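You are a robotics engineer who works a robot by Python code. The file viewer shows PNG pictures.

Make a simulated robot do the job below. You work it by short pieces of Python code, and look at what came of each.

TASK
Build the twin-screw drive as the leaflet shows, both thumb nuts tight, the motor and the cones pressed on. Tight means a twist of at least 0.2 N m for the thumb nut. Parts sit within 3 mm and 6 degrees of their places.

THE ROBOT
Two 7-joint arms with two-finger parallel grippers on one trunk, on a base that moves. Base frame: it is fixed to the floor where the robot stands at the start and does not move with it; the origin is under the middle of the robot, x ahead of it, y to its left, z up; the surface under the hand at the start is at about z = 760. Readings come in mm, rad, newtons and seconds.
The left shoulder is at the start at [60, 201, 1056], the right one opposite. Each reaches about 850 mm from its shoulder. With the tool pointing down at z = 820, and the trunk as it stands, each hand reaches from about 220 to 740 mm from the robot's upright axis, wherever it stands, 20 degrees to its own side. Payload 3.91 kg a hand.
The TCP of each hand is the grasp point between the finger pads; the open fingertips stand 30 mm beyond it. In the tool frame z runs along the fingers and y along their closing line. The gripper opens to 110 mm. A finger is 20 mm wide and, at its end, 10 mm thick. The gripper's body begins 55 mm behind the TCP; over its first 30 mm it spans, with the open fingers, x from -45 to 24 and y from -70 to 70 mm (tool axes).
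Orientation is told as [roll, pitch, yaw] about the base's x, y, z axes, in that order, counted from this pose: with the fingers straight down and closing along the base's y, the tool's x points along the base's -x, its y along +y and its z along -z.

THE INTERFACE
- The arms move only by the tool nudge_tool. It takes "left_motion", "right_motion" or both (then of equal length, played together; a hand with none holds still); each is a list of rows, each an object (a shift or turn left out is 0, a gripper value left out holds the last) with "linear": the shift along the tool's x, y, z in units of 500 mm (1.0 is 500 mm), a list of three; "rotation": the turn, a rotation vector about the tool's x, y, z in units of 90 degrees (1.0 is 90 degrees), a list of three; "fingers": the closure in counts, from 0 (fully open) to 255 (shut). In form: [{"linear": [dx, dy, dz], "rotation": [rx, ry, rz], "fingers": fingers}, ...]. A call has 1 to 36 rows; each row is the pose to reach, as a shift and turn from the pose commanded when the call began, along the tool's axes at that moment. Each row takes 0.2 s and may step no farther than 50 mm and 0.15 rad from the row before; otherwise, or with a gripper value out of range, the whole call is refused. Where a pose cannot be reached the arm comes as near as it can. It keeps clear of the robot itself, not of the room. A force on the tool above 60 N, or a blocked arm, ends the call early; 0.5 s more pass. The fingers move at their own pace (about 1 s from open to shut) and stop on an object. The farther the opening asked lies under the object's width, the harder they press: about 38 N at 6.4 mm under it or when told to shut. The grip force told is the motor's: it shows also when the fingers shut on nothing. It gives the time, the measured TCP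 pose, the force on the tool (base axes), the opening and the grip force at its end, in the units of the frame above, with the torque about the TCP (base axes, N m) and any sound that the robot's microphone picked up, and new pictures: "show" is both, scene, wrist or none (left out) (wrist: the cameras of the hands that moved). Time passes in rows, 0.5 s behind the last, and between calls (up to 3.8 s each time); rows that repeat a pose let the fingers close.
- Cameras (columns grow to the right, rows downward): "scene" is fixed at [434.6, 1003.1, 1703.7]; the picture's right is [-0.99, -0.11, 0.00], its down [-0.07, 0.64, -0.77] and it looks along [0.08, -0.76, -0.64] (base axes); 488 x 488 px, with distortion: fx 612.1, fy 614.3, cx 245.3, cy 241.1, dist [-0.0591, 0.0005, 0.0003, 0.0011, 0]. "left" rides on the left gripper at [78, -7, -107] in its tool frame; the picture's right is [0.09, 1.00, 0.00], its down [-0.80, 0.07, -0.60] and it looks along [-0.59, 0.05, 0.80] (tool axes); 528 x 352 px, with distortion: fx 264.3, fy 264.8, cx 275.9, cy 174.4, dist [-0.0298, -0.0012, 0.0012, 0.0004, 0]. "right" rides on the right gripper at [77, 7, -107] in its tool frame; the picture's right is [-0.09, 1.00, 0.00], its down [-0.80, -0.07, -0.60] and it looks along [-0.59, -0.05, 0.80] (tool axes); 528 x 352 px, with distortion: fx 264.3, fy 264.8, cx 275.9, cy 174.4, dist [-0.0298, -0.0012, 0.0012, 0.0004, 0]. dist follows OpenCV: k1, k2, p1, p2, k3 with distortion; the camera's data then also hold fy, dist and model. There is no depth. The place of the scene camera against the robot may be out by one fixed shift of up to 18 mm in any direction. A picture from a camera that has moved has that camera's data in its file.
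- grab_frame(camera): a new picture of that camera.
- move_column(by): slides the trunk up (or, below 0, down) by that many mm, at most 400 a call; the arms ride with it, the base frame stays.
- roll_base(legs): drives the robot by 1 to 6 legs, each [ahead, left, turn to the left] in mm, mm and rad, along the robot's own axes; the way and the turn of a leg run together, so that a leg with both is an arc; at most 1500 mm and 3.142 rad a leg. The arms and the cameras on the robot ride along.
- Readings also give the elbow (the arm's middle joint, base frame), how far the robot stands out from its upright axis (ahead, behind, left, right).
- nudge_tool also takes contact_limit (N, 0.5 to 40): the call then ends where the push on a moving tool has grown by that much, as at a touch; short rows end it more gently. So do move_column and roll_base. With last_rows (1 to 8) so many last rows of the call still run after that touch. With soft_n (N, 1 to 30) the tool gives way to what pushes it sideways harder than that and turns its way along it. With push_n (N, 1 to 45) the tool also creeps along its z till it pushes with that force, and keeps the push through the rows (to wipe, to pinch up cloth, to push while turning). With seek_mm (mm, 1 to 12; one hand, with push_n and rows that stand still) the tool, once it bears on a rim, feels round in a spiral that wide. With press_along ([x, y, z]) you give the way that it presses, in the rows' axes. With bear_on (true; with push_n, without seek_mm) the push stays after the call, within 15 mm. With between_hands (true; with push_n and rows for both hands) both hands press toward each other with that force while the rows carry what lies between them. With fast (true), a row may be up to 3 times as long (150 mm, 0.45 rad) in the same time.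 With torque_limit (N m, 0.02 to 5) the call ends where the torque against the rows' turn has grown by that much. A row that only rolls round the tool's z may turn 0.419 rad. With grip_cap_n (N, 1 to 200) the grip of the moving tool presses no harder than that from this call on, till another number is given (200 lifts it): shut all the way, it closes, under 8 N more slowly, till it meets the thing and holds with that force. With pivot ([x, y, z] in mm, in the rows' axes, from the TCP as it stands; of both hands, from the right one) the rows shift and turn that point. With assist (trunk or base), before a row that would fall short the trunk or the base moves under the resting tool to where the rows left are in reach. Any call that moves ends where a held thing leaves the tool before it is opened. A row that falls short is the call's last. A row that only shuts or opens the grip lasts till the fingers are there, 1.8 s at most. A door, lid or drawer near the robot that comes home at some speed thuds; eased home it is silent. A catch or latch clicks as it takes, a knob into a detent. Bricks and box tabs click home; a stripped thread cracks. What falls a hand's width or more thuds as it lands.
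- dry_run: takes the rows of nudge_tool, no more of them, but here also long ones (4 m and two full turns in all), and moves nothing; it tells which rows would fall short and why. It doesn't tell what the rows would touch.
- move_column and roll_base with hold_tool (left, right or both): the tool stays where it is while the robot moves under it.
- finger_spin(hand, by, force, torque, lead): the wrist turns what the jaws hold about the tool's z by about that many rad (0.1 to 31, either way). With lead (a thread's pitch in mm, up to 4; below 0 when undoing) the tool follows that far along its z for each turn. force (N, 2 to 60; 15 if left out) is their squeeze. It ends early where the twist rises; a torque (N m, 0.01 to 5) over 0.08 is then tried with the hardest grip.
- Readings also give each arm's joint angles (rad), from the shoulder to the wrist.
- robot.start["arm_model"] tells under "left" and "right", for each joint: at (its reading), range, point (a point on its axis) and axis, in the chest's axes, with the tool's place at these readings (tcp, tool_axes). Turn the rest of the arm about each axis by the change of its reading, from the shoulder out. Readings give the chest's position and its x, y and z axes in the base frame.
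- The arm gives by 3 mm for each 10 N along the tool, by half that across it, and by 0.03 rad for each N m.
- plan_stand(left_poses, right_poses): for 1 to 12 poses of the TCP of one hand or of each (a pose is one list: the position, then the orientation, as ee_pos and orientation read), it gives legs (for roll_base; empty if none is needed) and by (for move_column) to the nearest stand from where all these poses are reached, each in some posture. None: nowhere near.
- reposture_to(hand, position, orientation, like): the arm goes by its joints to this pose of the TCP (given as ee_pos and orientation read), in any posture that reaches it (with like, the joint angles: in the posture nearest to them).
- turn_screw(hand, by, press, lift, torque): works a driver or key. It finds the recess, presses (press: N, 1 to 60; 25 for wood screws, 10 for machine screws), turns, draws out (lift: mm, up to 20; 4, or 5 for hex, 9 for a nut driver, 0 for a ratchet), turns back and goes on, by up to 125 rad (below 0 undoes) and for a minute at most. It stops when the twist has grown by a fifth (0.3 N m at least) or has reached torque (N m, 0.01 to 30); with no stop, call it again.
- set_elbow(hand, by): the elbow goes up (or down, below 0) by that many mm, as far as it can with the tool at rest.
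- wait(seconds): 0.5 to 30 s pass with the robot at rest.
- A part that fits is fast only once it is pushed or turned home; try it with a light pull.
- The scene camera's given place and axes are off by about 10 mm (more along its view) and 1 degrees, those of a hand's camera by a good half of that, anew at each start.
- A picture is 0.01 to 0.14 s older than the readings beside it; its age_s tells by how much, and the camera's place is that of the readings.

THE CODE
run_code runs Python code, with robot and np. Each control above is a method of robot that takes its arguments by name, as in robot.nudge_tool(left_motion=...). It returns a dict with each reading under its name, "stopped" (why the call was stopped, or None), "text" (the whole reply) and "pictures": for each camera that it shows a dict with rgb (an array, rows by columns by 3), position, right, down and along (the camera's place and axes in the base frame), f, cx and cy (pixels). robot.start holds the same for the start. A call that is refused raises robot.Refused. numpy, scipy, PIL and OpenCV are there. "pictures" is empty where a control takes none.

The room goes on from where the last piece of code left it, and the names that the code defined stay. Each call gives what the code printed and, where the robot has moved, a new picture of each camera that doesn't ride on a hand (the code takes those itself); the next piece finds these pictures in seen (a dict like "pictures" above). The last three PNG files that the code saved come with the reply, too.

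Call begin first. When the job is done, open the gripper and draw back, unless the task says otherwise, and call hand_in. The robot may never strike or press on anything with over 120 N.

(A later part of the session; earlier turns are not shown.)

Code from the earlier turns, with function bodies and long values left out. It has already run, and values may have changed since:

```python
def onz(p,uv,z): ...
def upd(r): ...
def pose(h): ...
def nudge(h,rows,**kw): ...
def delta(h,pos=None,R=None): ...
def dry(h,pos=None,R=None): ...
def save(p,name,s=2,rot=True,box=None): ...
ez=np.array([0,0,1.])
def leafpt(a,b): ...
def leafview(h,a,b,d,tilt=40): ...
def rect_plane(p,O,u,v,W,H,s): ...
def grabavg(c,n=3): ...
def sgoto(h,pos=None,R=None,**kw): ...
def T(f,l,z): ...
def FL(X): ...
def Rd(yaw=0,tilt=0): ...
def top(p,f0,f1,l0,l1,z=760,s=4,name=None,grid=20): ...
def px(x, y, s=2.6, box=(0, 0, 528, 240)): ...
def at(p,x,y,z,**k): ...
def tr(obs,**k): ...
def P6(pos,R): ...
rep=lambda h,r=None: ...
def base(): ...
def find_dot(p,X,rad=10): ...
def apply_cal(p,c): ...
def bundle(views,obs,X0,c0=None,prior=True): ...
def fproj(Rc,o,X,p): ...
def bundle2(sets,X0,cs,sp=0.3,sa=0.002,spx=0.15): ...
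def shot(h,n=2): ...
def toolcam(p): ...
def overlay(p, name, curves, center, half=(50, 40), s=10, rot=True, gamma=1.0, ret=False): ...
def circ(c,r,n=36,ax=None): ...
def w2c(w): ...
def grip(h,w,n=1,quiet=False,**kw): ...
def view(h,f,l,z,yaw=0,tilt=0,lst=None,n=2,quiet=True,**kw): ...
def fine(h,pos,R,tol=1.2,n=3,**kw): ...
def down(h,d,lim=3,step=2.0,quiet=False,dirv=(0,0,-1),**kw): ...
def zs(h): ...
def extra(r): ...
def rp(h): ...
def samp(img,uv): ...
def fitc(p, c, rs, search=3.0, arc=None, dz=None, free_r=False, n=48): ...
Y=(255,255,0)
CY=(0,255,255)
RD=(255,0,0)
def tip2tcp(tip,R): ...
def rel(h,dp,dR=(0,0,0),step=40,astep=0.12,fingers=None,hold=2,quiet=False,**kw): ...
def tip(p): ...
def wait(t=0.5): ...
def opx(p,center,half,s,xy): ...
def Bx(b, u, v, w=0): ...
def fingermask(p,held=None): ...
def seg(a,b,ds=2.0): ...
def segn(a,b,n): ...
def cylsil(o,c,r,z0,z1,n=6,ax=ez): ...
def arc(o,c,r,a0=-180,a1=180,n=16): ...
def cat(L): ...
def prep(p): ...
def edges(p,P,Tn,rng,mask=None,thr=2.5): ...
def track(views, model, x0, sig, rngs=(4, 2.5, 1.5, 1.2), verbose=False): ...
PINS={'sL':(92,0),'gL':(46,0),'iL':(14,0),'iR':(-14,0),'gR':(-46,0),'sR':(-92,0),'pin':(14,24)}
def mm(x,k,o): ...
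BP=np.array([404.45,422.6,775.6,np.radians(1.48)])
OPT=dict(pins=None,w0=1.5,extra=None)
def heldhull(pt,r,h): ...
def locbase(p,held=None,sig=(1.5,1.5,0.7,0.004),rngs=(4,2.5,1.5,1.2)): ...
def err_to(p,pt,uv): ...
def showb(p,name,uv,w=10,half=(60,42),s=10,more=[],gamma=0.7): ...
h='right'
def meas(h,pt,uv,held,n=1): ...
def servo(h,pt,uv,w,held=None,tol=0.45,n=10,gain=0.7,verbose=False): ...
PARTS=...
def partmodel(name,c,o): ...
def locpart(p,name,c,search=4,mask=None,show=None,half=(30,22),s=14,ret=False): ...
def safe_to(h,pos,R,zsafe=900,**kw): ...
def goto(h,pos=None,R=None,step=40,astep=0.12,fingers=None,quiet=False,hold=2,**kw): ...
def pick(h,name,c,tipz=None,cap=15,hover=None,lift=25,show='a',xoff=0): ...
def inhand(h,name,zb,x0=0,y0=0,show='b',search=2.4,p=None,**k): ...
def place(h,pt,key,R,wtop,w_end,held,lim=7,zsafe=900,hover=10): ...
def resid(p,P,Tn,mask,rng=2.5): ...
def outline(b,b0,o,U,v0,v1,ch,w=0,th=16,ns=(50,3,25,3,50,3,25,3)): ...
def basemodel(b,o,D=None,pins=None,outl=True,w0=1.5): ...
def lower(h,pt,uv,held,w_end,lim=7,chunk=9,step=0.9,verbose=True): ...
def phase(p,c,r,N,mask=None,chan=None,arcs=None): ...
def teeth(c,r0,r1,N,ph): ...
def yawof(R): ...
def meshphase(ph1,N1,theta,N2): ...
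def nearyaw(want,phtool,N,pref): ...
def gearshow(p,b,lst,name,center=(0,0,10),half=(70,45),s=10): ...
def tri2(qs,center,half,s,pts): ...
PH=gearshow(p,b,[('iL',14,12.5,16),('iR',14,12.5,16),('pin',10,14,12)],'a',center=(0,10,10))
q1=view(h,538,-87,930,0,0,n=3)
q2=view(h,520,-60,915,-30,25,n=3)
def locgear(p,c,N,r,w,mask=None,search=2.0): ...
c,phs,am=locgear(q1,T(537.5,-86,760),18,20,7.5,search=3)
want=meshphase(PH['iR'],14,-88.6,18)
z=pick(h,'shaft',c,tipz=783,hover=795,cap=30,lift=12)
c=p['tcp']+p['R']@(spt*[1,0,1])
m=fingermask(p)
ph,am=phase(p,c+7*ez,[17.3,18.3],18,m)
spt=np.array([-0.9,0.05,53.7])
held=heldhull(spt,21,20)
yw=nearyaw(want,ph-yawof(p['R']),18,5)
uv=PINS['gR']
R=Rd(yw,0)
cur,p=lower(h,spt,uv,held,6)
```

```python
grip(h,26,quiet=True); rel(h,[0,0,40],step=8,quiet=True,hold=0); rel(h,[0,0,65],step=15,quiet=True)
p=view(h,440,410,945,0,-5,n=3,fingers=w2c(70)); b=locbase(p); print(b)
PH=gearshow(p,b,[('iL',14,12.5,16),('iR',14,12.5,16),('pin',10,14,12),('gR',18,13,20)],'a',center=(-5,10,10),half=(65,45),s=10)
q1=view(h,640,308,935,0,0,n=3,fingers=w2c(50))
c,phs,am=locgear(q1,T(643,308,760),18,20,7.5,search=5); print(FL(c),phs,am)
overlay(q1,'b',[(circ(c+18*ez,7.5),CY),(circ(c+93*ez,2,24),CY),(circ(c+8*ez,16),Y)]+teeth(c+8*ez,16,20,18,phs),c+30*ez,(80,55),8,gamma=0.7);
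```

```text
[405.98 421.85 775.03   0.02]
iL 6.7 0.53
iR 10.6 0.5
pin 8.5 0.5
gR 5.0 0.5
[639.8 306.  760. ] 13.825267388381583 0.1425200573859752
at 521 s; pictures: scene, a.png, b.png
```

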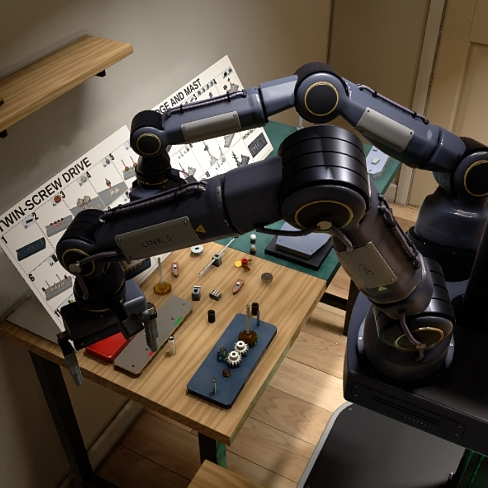

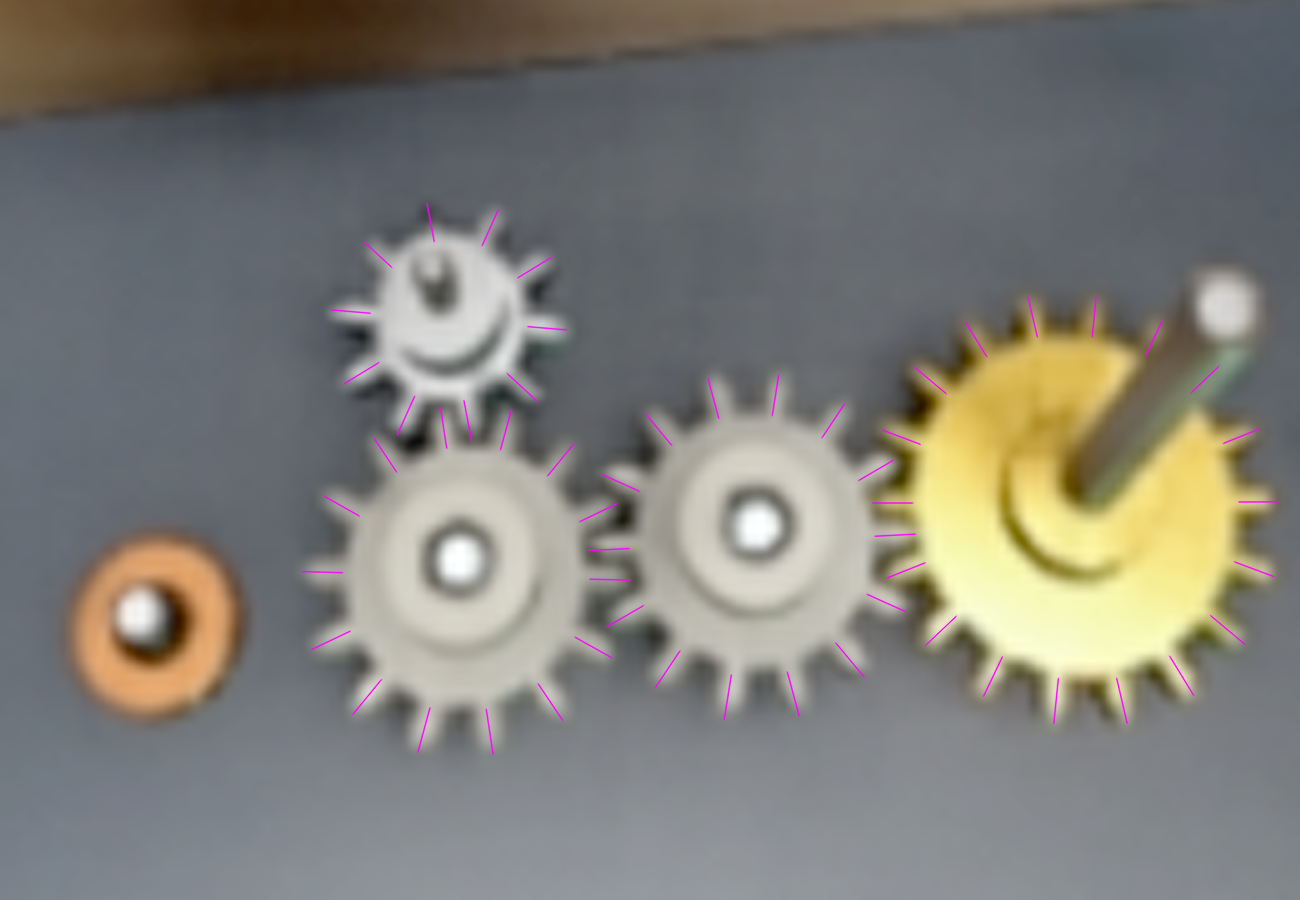

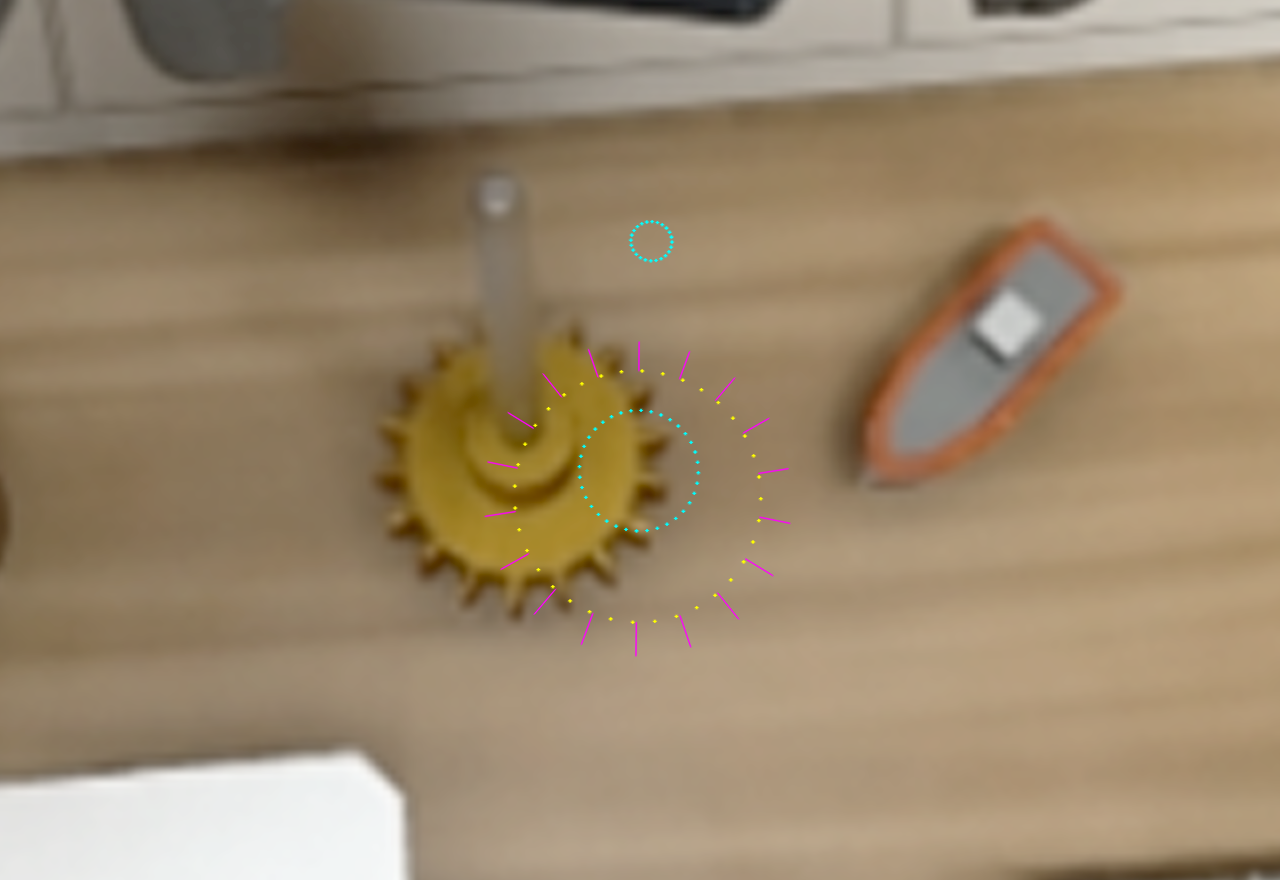

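```python
c=onz(q1,opx(q1,c+30*ez,(80,55),8,(520,435)),778)-18*ez; print(FL(c))
c=locpart(q1,'shaft',c,2)
want=meshphase(PH['iL'],14,91.4,18)
safe_to(h,c+[0,0,140],Rd(0,0),900,fingers=w2c(36))
z=pick(h,'shaft',c,tipz=783,hover=795,cap=30,lift=12)
spt=inhand(h,'shaft',30+z-760,half=(40,34),s=12)
p=shot(h); c=p['tcp']+p['R']@(spt*[1,0,1]); m=fingermask(p)
ph,am=phase(p,c+7*ez,[17.3,18.3],18,m); print(z,ph,am)
ph2,am2=phase(p,c+7*ez,[17.3,18.3],18,m,chan=(1,0,-1)); print(ph2,am2)
overlay(p,'c',teeth(c+7*ez,16,20,18,ph)+teeth(c,19,20,18,ph),c+10*ez,(40,34),12,gamma=0.6);
```

```text
[645.35 320.6  760.  ]
   shaft [646.82 320.51 760.  ] 36 / 54
   shaft [645.93 321.01 760.  ] 30 / 52
   shaft [647.52 321.02 760.  ] 34 / 51
   shaft [647.57 320.38 760.  ] 35 / 50
   off [ 0.21 -0.59  0.  ]
right t 531.1 fl [646.9  320.38 811.3 ] rpy [-0.23 -0.11  0.08] Fm [-0.07  0.04  0.06] T [ 0.04  0.01 -0.04] w 5.6 gf 38.0 
   tip z 781.2072077304394 780.590087318027 781.3
right t 532.0 fl [648.46 320.26 823.5 ] rpy [-0.23 -0.11  0.08] Fm [-0.12 -0.39 -0.77] T [ 0.04 -0.03  0.02] w 5.5 gf 38.0 
   shaft [645.87 321.86 771.62] 28 / 42
   in hand [ 1.94  0.32 51.1 ]
781.0990983494888 12.686491330126294 0.217648412854546
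12.281951508178064 0.1552532478117233
at 532 s; pictures: scene, a.png, b.png, c.png
```

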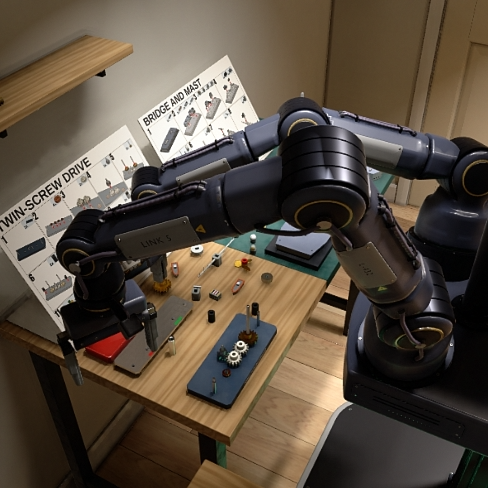

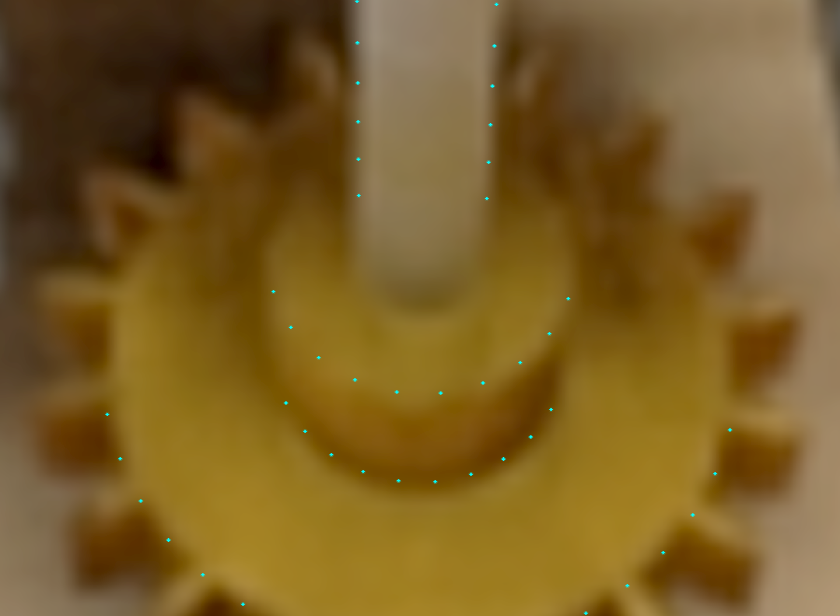

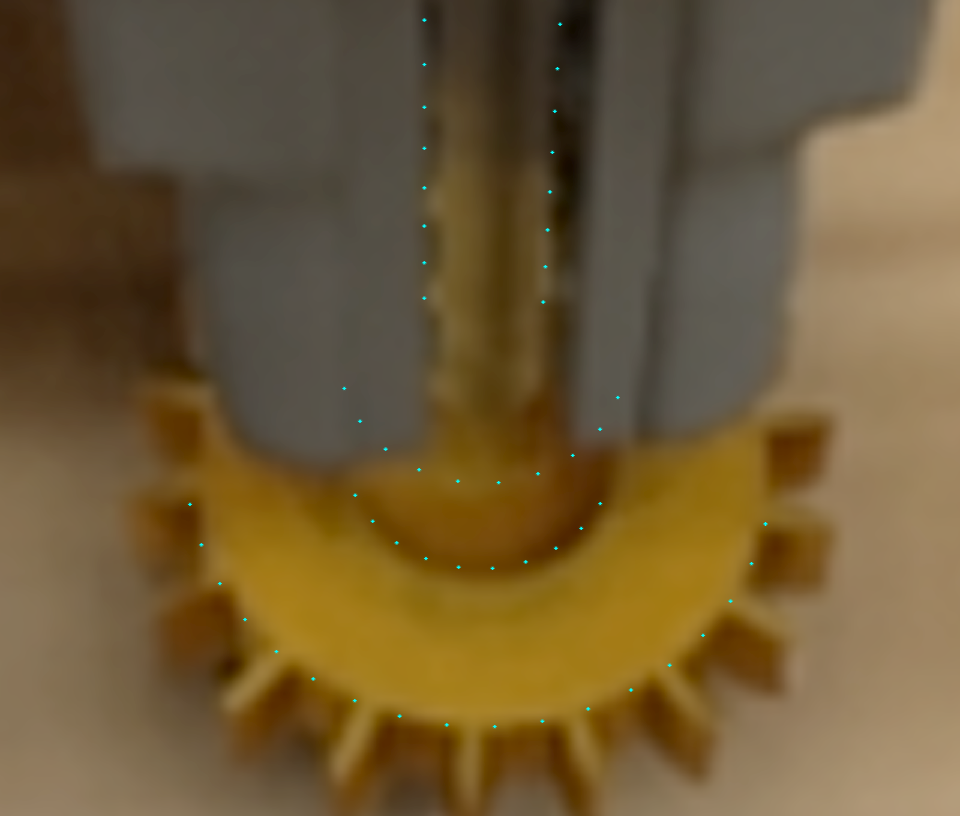

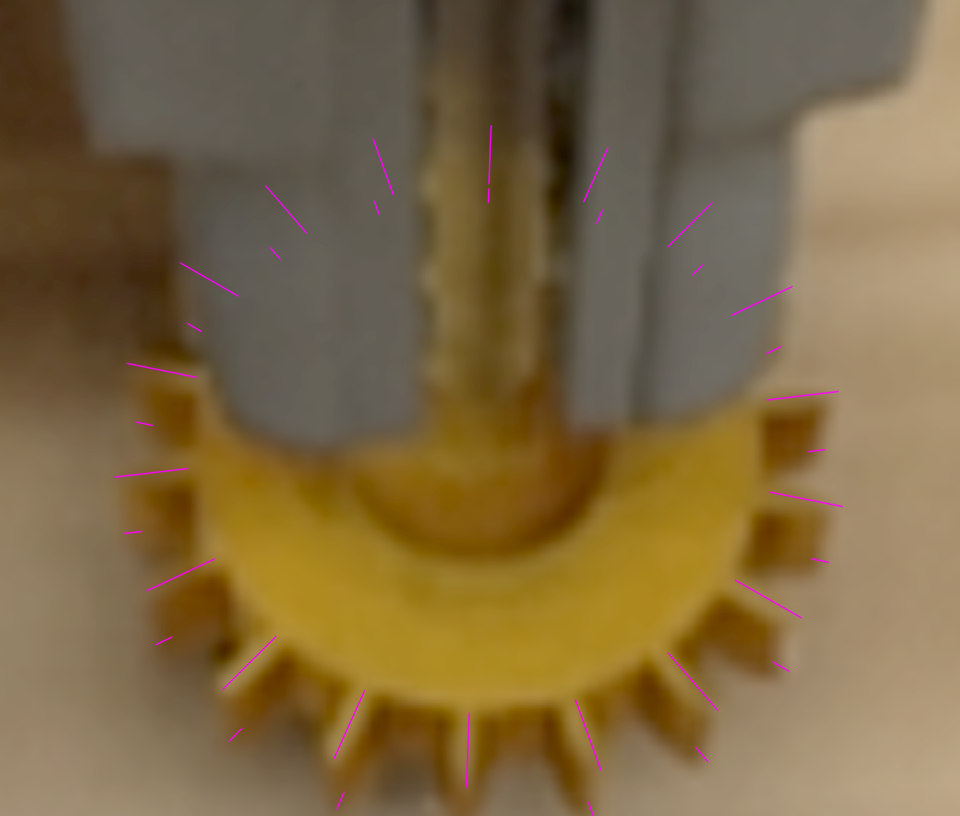

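```python
spt=np.array([1.9,0.1,51.3]); held=heldhull(spt,21,20)
yw=nearyaw(want,12.5-yawof(p['R']),18,12); print(want,yw)
rel(h,[0,0,60],step=15,quiet=True,hold=0)
OPT['pins']=['sL','sR']
BP[:3]=[404.4,422.2,775.1]
uv=PINS['gL']; R=Rd(yw,0)
safe_to(h,Bx(BP,*uv,40)-R@spt,R,960)
p=servo(h,spt,uv,26,held,tol=0.8)
p=servo(h,spt,uv,16,held); showb(p,'b',uv,half=(150,80),s=4.5)
cur,p=lower(h,spt,uv,held,6); rp(h)
showb(p,'a',uv)
```

```text
7.273592998925551 14.923702682988958
  servo 2 [-0.47  0.41 -0.16] base [404.37 421.53 774.6 ] 1.36 112 124
  servo 1 [ 0.11  0.04 -0.54] base [405.4  421.71 775.42] 1.44 113 125
   at [0.26 0.04 7.1 ] F [-2.77 -2.75  0.8 ] 
   at [ 0.24 -0.04  7.11] F [-0.88 -2.09 -1.2 ] STOP
right t 546.8 fl [405.72 468.85 832.8 ] rpy [ 0.    0.17 15.04] F [-0.88 -2.09 -1.2 ] T [-0.07  0.02 -0.01] w 5.5 gf 38.4 stopped in row 4 (right hand): the force on the tool changed by as much as was asked; the commanded pose now lies on the row's line, as far along as the tool got
at 547 s; pictures: scene, b.png, a.png
```

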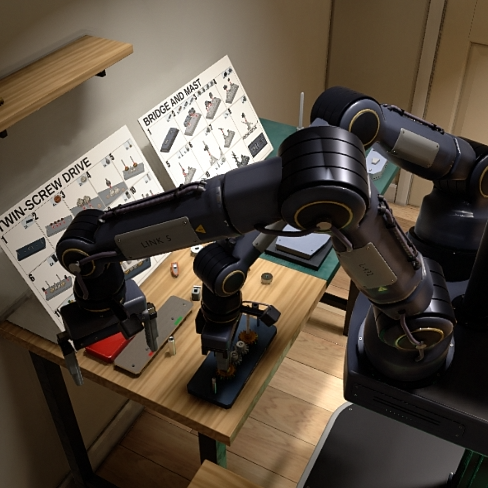

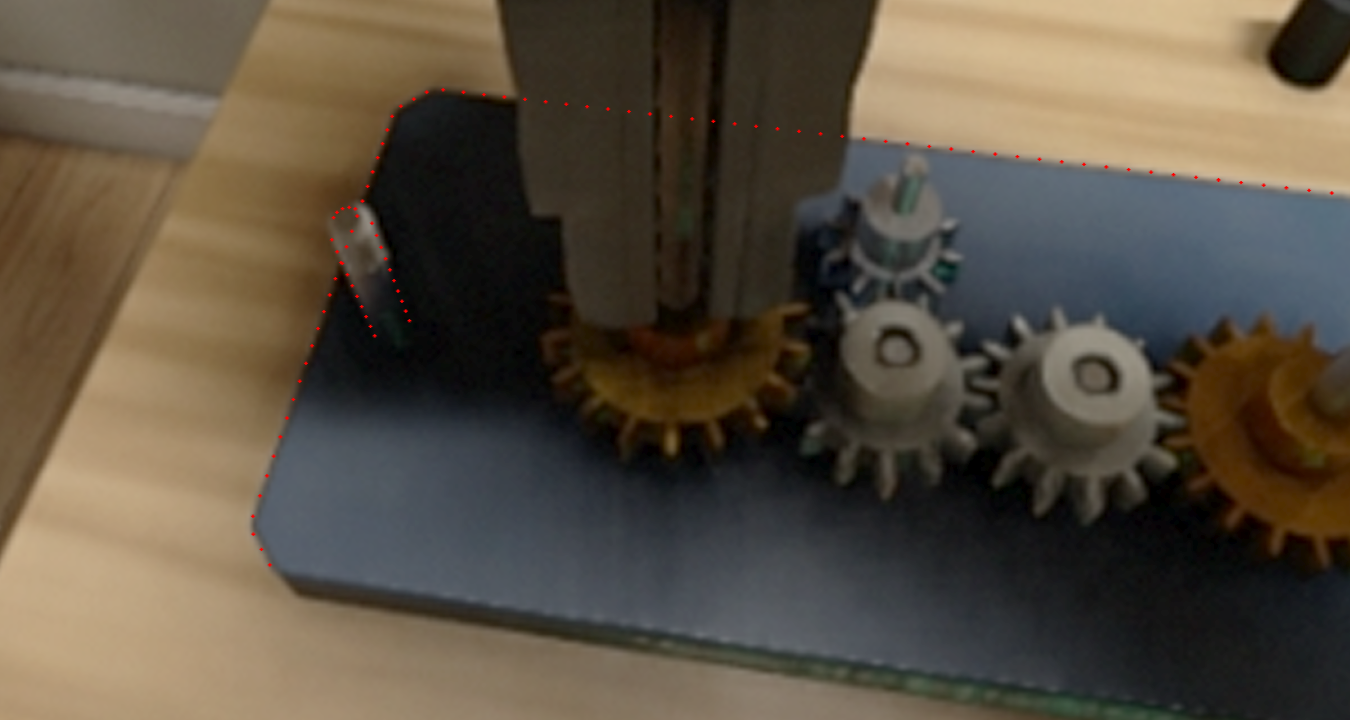

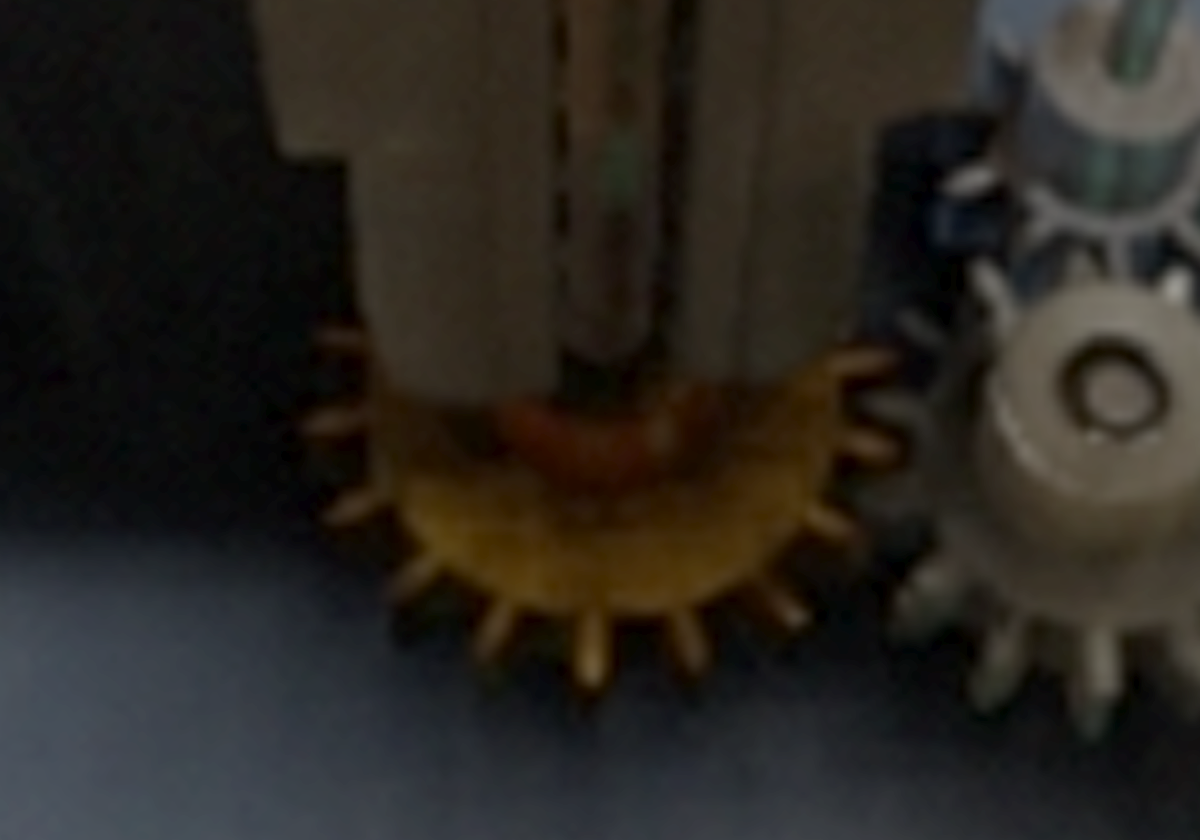

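```python
grip(h,26,quiet=True); rel(h,[0,0,40],step=8,quiet=True,hold=0); rel(h,[0,0,75],step=15,quiet=True)
p=view(h,440,420,945,0,-5,n=3,fingers=w2c(70)); b=locbase(p); print(b)
PH=gearshow(p,b,[('iL',14,12.5,16),('iR',14,12.5,16),('pin',10,14,12),('gR',18,13,20),('gL',18,13,20)],'a',center=(0,10,10),half=(85,45),s=8)
goto(h,T(480,300,945),Rd(-20,0),quiet=True,hold=0)
q1=view(h,490,290,880,-20,0,n=3,fingers=w2c(90)); q2=view(h,500,290,870,-10,30,n=3)
for q,n in ((q1,'b'),(q2,'c')): overlay(q,n,[],T(505,351,775),(30,25),14,gamma=0.6)
```

```text
[404.97 423.65 775.89   0.03]
iL 6.9 0.41
iR 10.5 0.46
pin 8.6 0.57
gR 5.2 0.48
gL 7.1 0.5
at 556 s; pictures: scene, a.png, b.png, c.png
```

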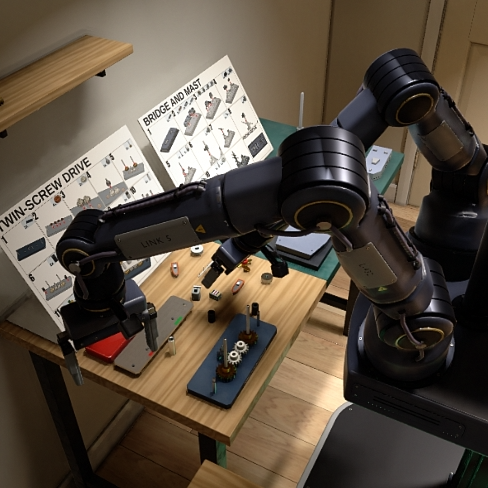

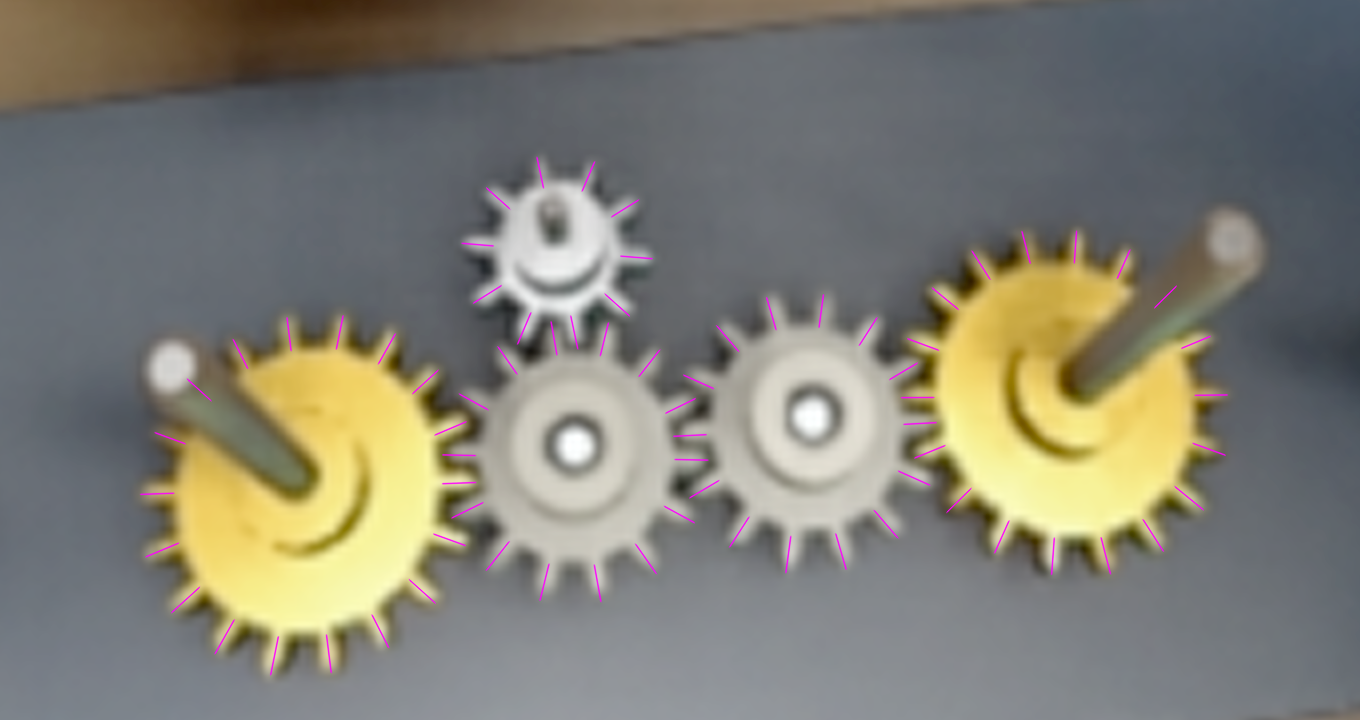

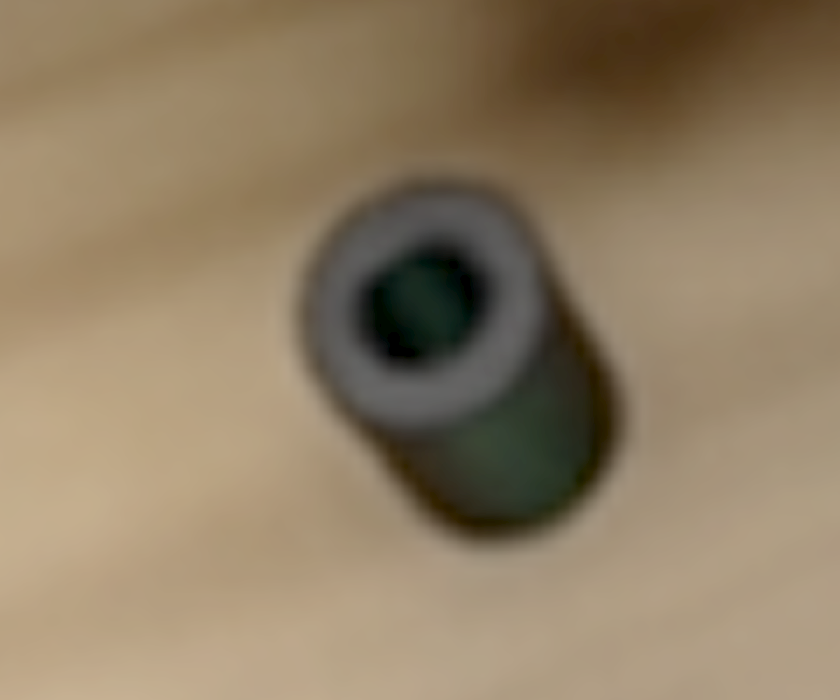

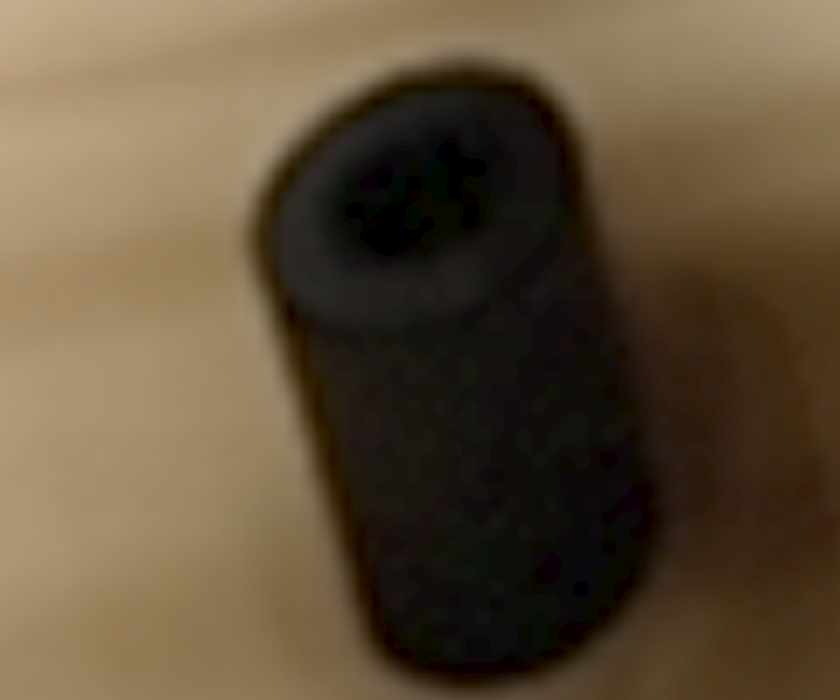

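```python
def fittube(qs,c,r,hh,ri,names=('b','c'),half=(30,30),s=12):
    def mod(x,k,o):
        cc=np.r_[x[:2],760]+x[5+3*k:8+3*k]
        return cat([arc(o,cc+ez*x[3],x[2],-90,90,14),arc(o,cc,x[2],90,270,14),arc(o,cc+ez*x[3],x[4],-180,180,14)]+cylsil(o,cc,x[2],2,x[3]-2,10))
    x,info=track([(q,None) for q in qs],mod,np.r_[c[:2],r,hh,ri,np.zeros(3*len(qs))],np.r_[2,2,1,2,1,np.ones(3*len(qs))*.5],(4,3,2,1.5))
    print(FL(np.r_[x[:2],760]),x[2:],info['inl'],info['n'])
    for k,(q,n) in enumerate(zip(qs,names)): overlay(q,n,[(mod(x,k,q['position'])[0],CY)],np.r_[x[:2],760+x[3]/2],half,s,gamma=0.6)
    return x
X,e=tri2([q1,q2],T(505,351,775),(30,25),14,[(424,303),(415,196)]); print(X,e)
x=fittube([q1,q2],T(X[0],X[1],760),7,X[2]-760,3.6)
```

```text
[502.39 348.77 787.69] 0.3
[504.12 349.02 760.  ] [ 7.31 24.43  3.97 -0.12  0.02 -0.03  1.2  -0.04  0.12] 112 116
at 556 s; pictures: b.png, c.png
```

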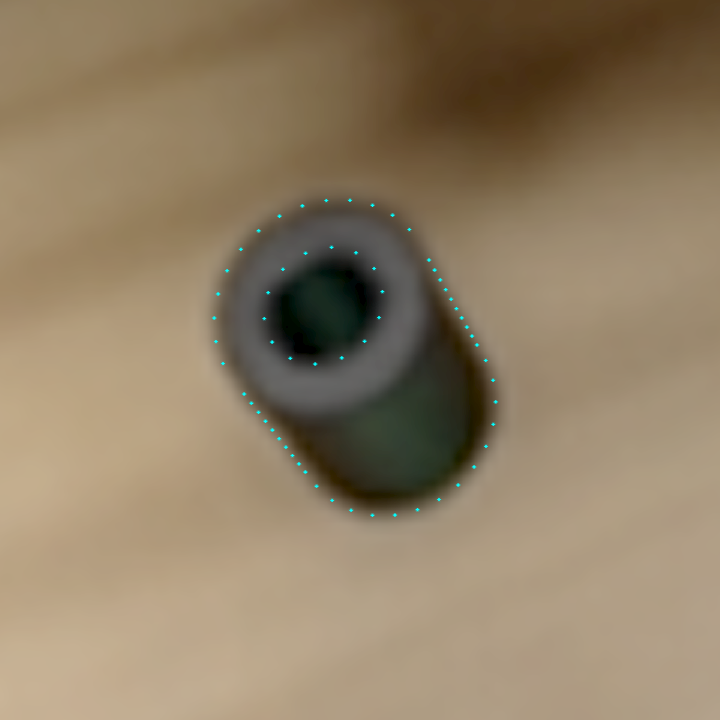

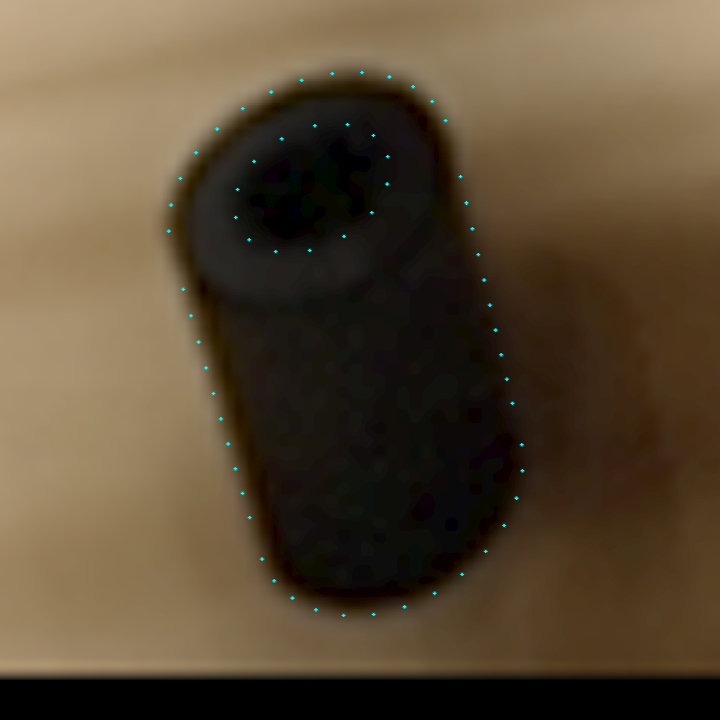

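```python
PARTS['spacer']=dict(arcs=[(7.3,24.8,-90,90,12),(7.3,0.2,90,270,12),(3.9,25,-180,180,12)],cyl=[(7.3,2,22,6)],h=25,r=7.5)
c=T(503.8,349,760)
goto(h,T(500,300,930),Rd(0,0),quiet=True,hold=0)
safe_to(h,c+[0,0,100],Rd(0,0),920,fingers=w2c(32))
z=pick(h,'spacer',c,tipz=774,hover=790,cap=25,lift=12)
kpt=inhand(h,'spacer',30+z-760,half=(30,30),s=13)
```

```text
spacer [505.64 350.15 760.  ] 31 / 36
   spacer [505.34 350.44 760.  ] 30 / 34
   off [0.41 0.22 0.  ]
right t 569.5 fl [504.08 350.12 804.9 ] rpy [ 0.    0.   -0.09] Fm [-0.08  0.09  0.01] T [-0.    0.01  0.  ] w 13.8 gf 23.1 
   tip z 774.658419792694 773.2029726080372 774.9
right t 570.5 fl [504.29 349.88 816.6 ] rpy [-0.11  0.11 -0.09] Fm [ 0.32  0.01 -0.17] T [-0.04  0.   -0.02] w 13.6 gf 23.0 
   spacer [503.84 351.02 772.09] 23 / 30
   in hand [ 0.01  0.49 44.15]
at 571 s; pictures: scene, a.png, b.png
```

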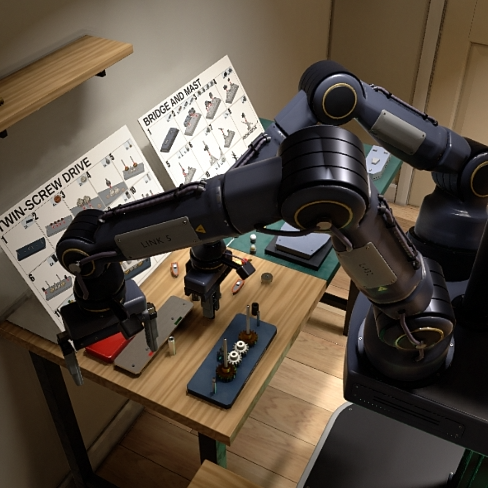

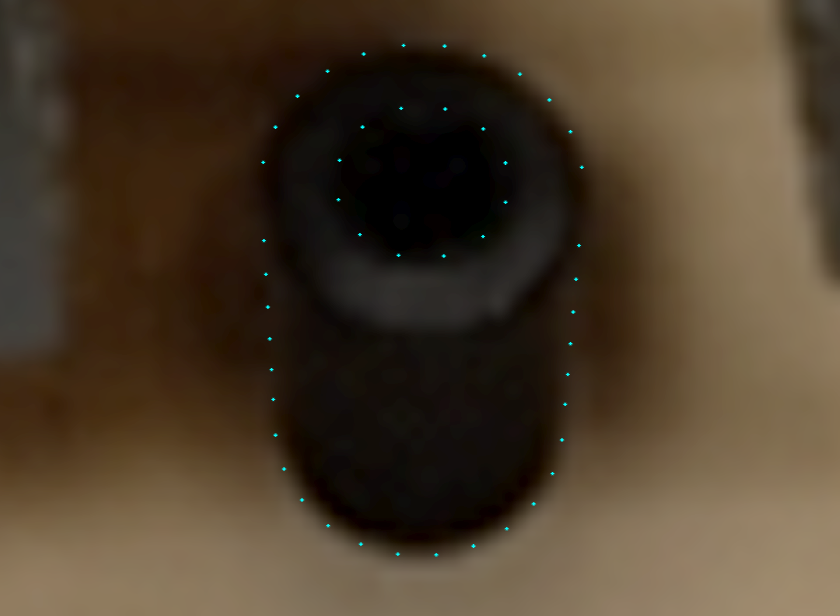

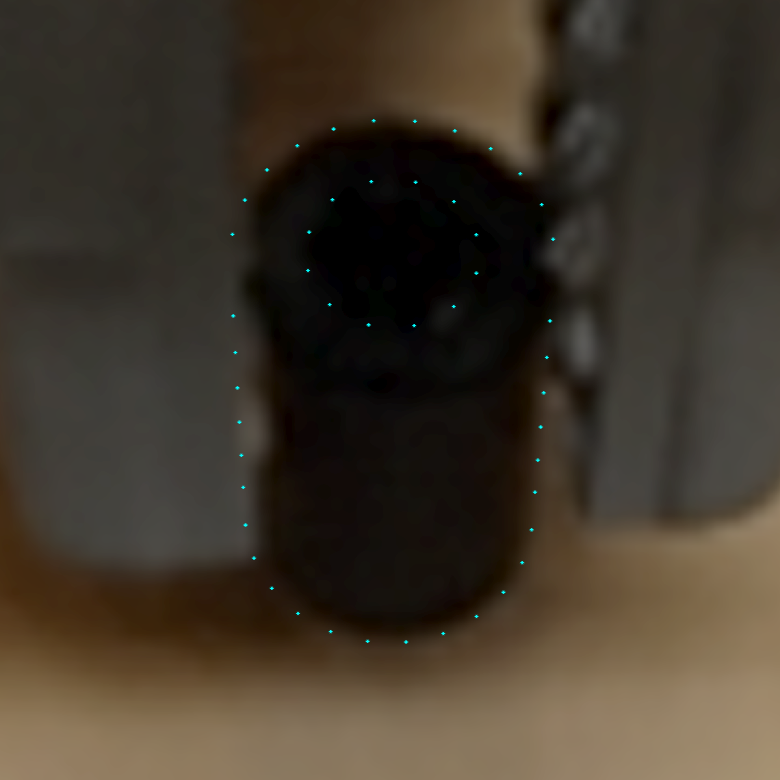

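```python
goto('left',T(500,720,1010),Rd(-30,0),quiet=True)
kpt=np.array([0.0,0.2,44.2]); held=heldhull(kpt,8.5,25)
rel(h,[0,0,50],step=15,quiet=True,hold=0)
uv=PINS['sL']; R=Rd(60,0)
safe_to(h,Bx(BP,*uv,56)-R@kpt,R,955)
p=servo(h,kpt,uv,44,held); showb(p,'b',uv,w=30,half=(150,100),s=4.5); print(p['info'])
```

```text
servo 9 [ 1.04 -1.13 -0.7 ] base [403.98 422.6  774.78] 1.31 51 51
{'n': 51, 'inl': 51, 'mad': 0.07354013637102359, 'sd': array([0.27, 0.28, 0.52, 0.  ])}
at 585 s; pictures: scene, b.png
```

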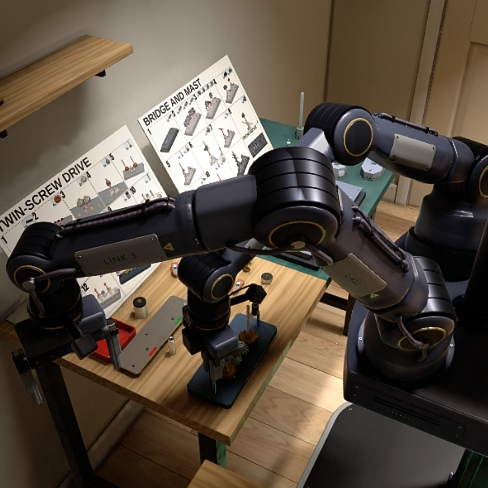

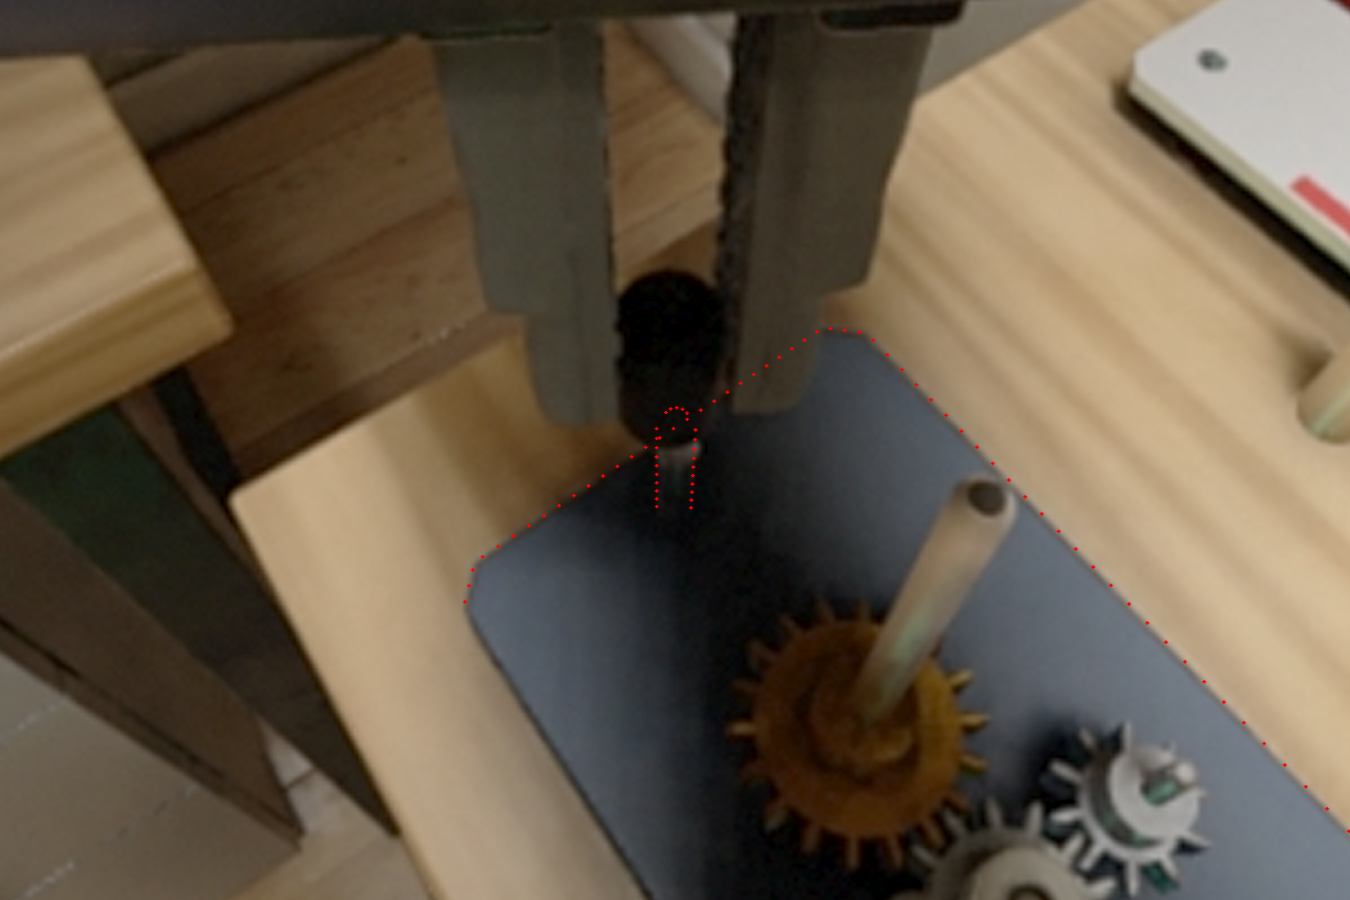

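```python
def outline(b,b0,o,U,v0,v1,ch,w=0,th=16,ns=(50,3,25,3,50,3,25,3),lo=0.7):
    V=[(U-ch,v0),(-U+ch,v0),(-U,v0+ch),(-U,v1-ch),(-U+ch,v1),(U-ch,v1),(U,v1-ch),(U,v0+ch)]; L=[]
    C=Bx(b0,0,(v0+v1)/2,w)
    for i,n in enumerate(ns):
        A0,B0=Bx(b0,*V[i],w),Bx(b0,*V[(i+1)%8],w); nn=np.cross(B0-A0,ez); nn/=np.linalg.norm(nn)
        if nn@(A0-C)<0: nn=-nn
        side=(o-A0)@nn/(o[2]-A0[2])*th
        if lo<side<4: continue
        L.append(segn(Bx(b,*V[i],w),Bx(b,*V[(i+1)%8],w),n))
    return L
OPT['extra']=lambda b,o: cat([arc(o,Bx(b,u,0,24),3.5,-180,180,12) for u in (14,-14)])
p=servo(h,kpt,uv,44,held,verbose=True); showb(p,'b',(60,0),w=10,half=(150,100),s=4.5); print(p['info'])
```

```text
servo [ 0.97 -1.2  -0.56]
  servo [1.04 0.7  0.49]
  servo [-0.15 -0.64  0.11]
  servo [-0.73 -0.2   0.27]
  servo [-0.64 -0.2   0.14]
  servo [ 0.67  0.51 -0.08]
  servo [ 0.78  0.36 -0.  ]
  servo [-0.28 -0.72 -0.34]
  servo [0.23 0.24 0.86]
  servo 8 [0.23 0.24 0.86] base [403.31 422.   774.23] 1.41 52 57
{'n': 57, 'inl': 52, 'mad': 0.09368980436597742, 'sd': array([0.13, 0.1 , 0.25, 0.  ])}
at 590 s; pictures: scene, b.png
```

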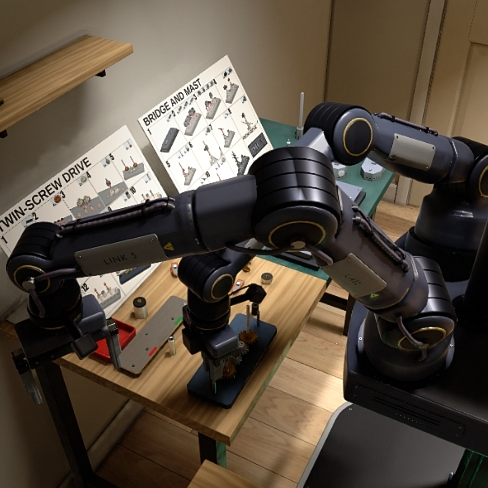

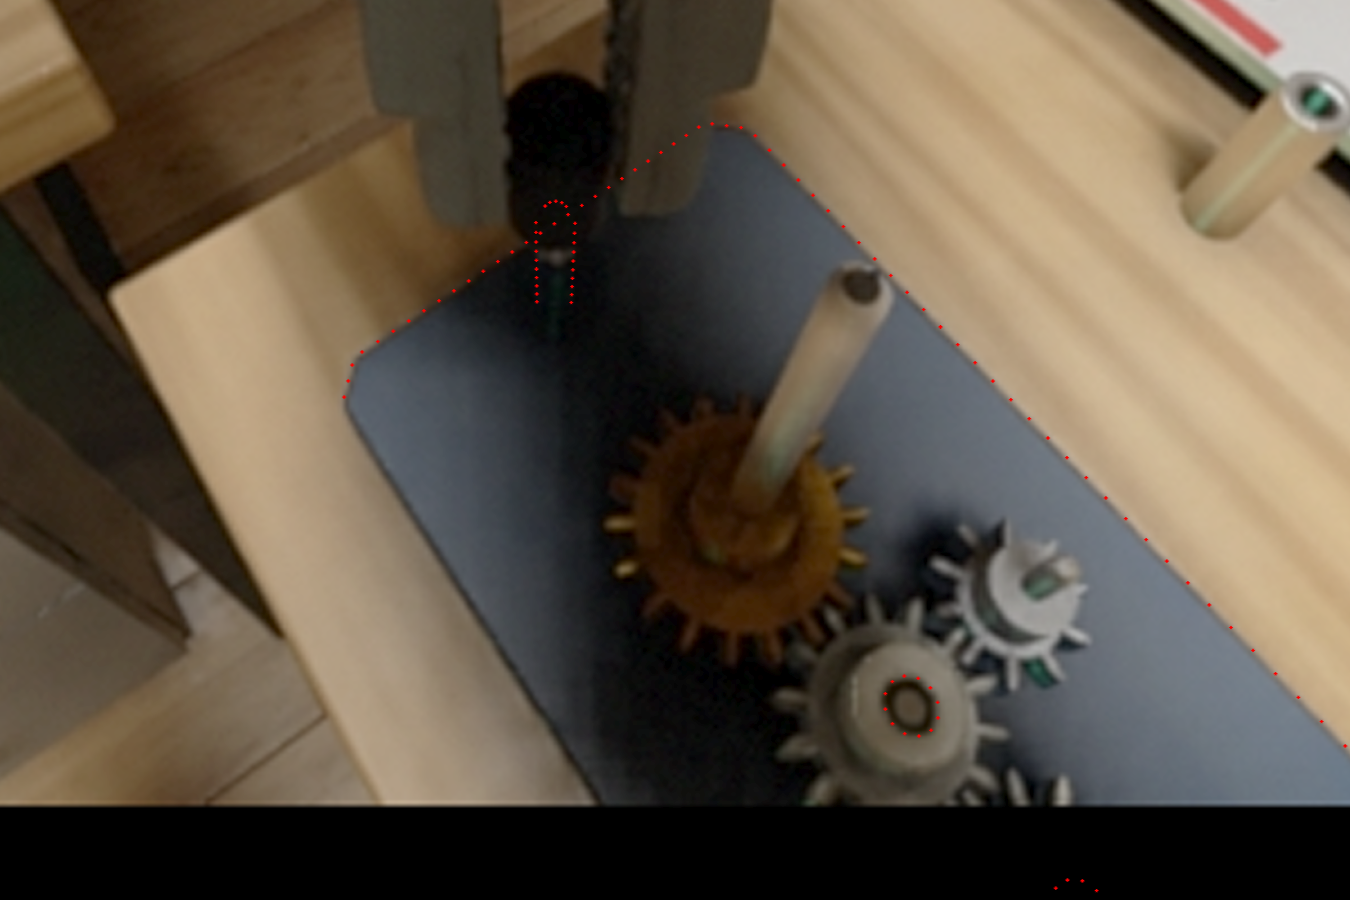

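```python
cur,p=lower(h,kpt,uv,held,0); rp(h)
showb(p,'a',uv,w=20,half=(100,70),s=6)
```

```text
at [-0.04 -0.4  34.58] F [-0.97 -1.59  0.3 ] 
   at [ 1.32  1.   23.24] F [-0.19  0.46 -0.5 ] 
   at [-0.28 -0.41 17.73] F [-0.53 -1.62  0.4 ] 
   at [-0.93 -1.24  8.39] F [ 0.35  0.47 -0.9 ] 
   at [-0.55 -0.75  1.56] F [-0.06 -1.43  0.9 ] STOP
right t 602.6 fl [401.13 514.51 821.  ] rpy [ 0.   0.8 60.3] F [-0.06 -1.43  0.9 ] T [-0.06 -0.01  0.02] w 13.6 gf 23.5 stopped in row 11 (right hand): the force on the tool changed by as much as was asked; the commanded pose now lies on the row's line, as far along as the tool got
at 603 s; pictures: scene, a.png
```

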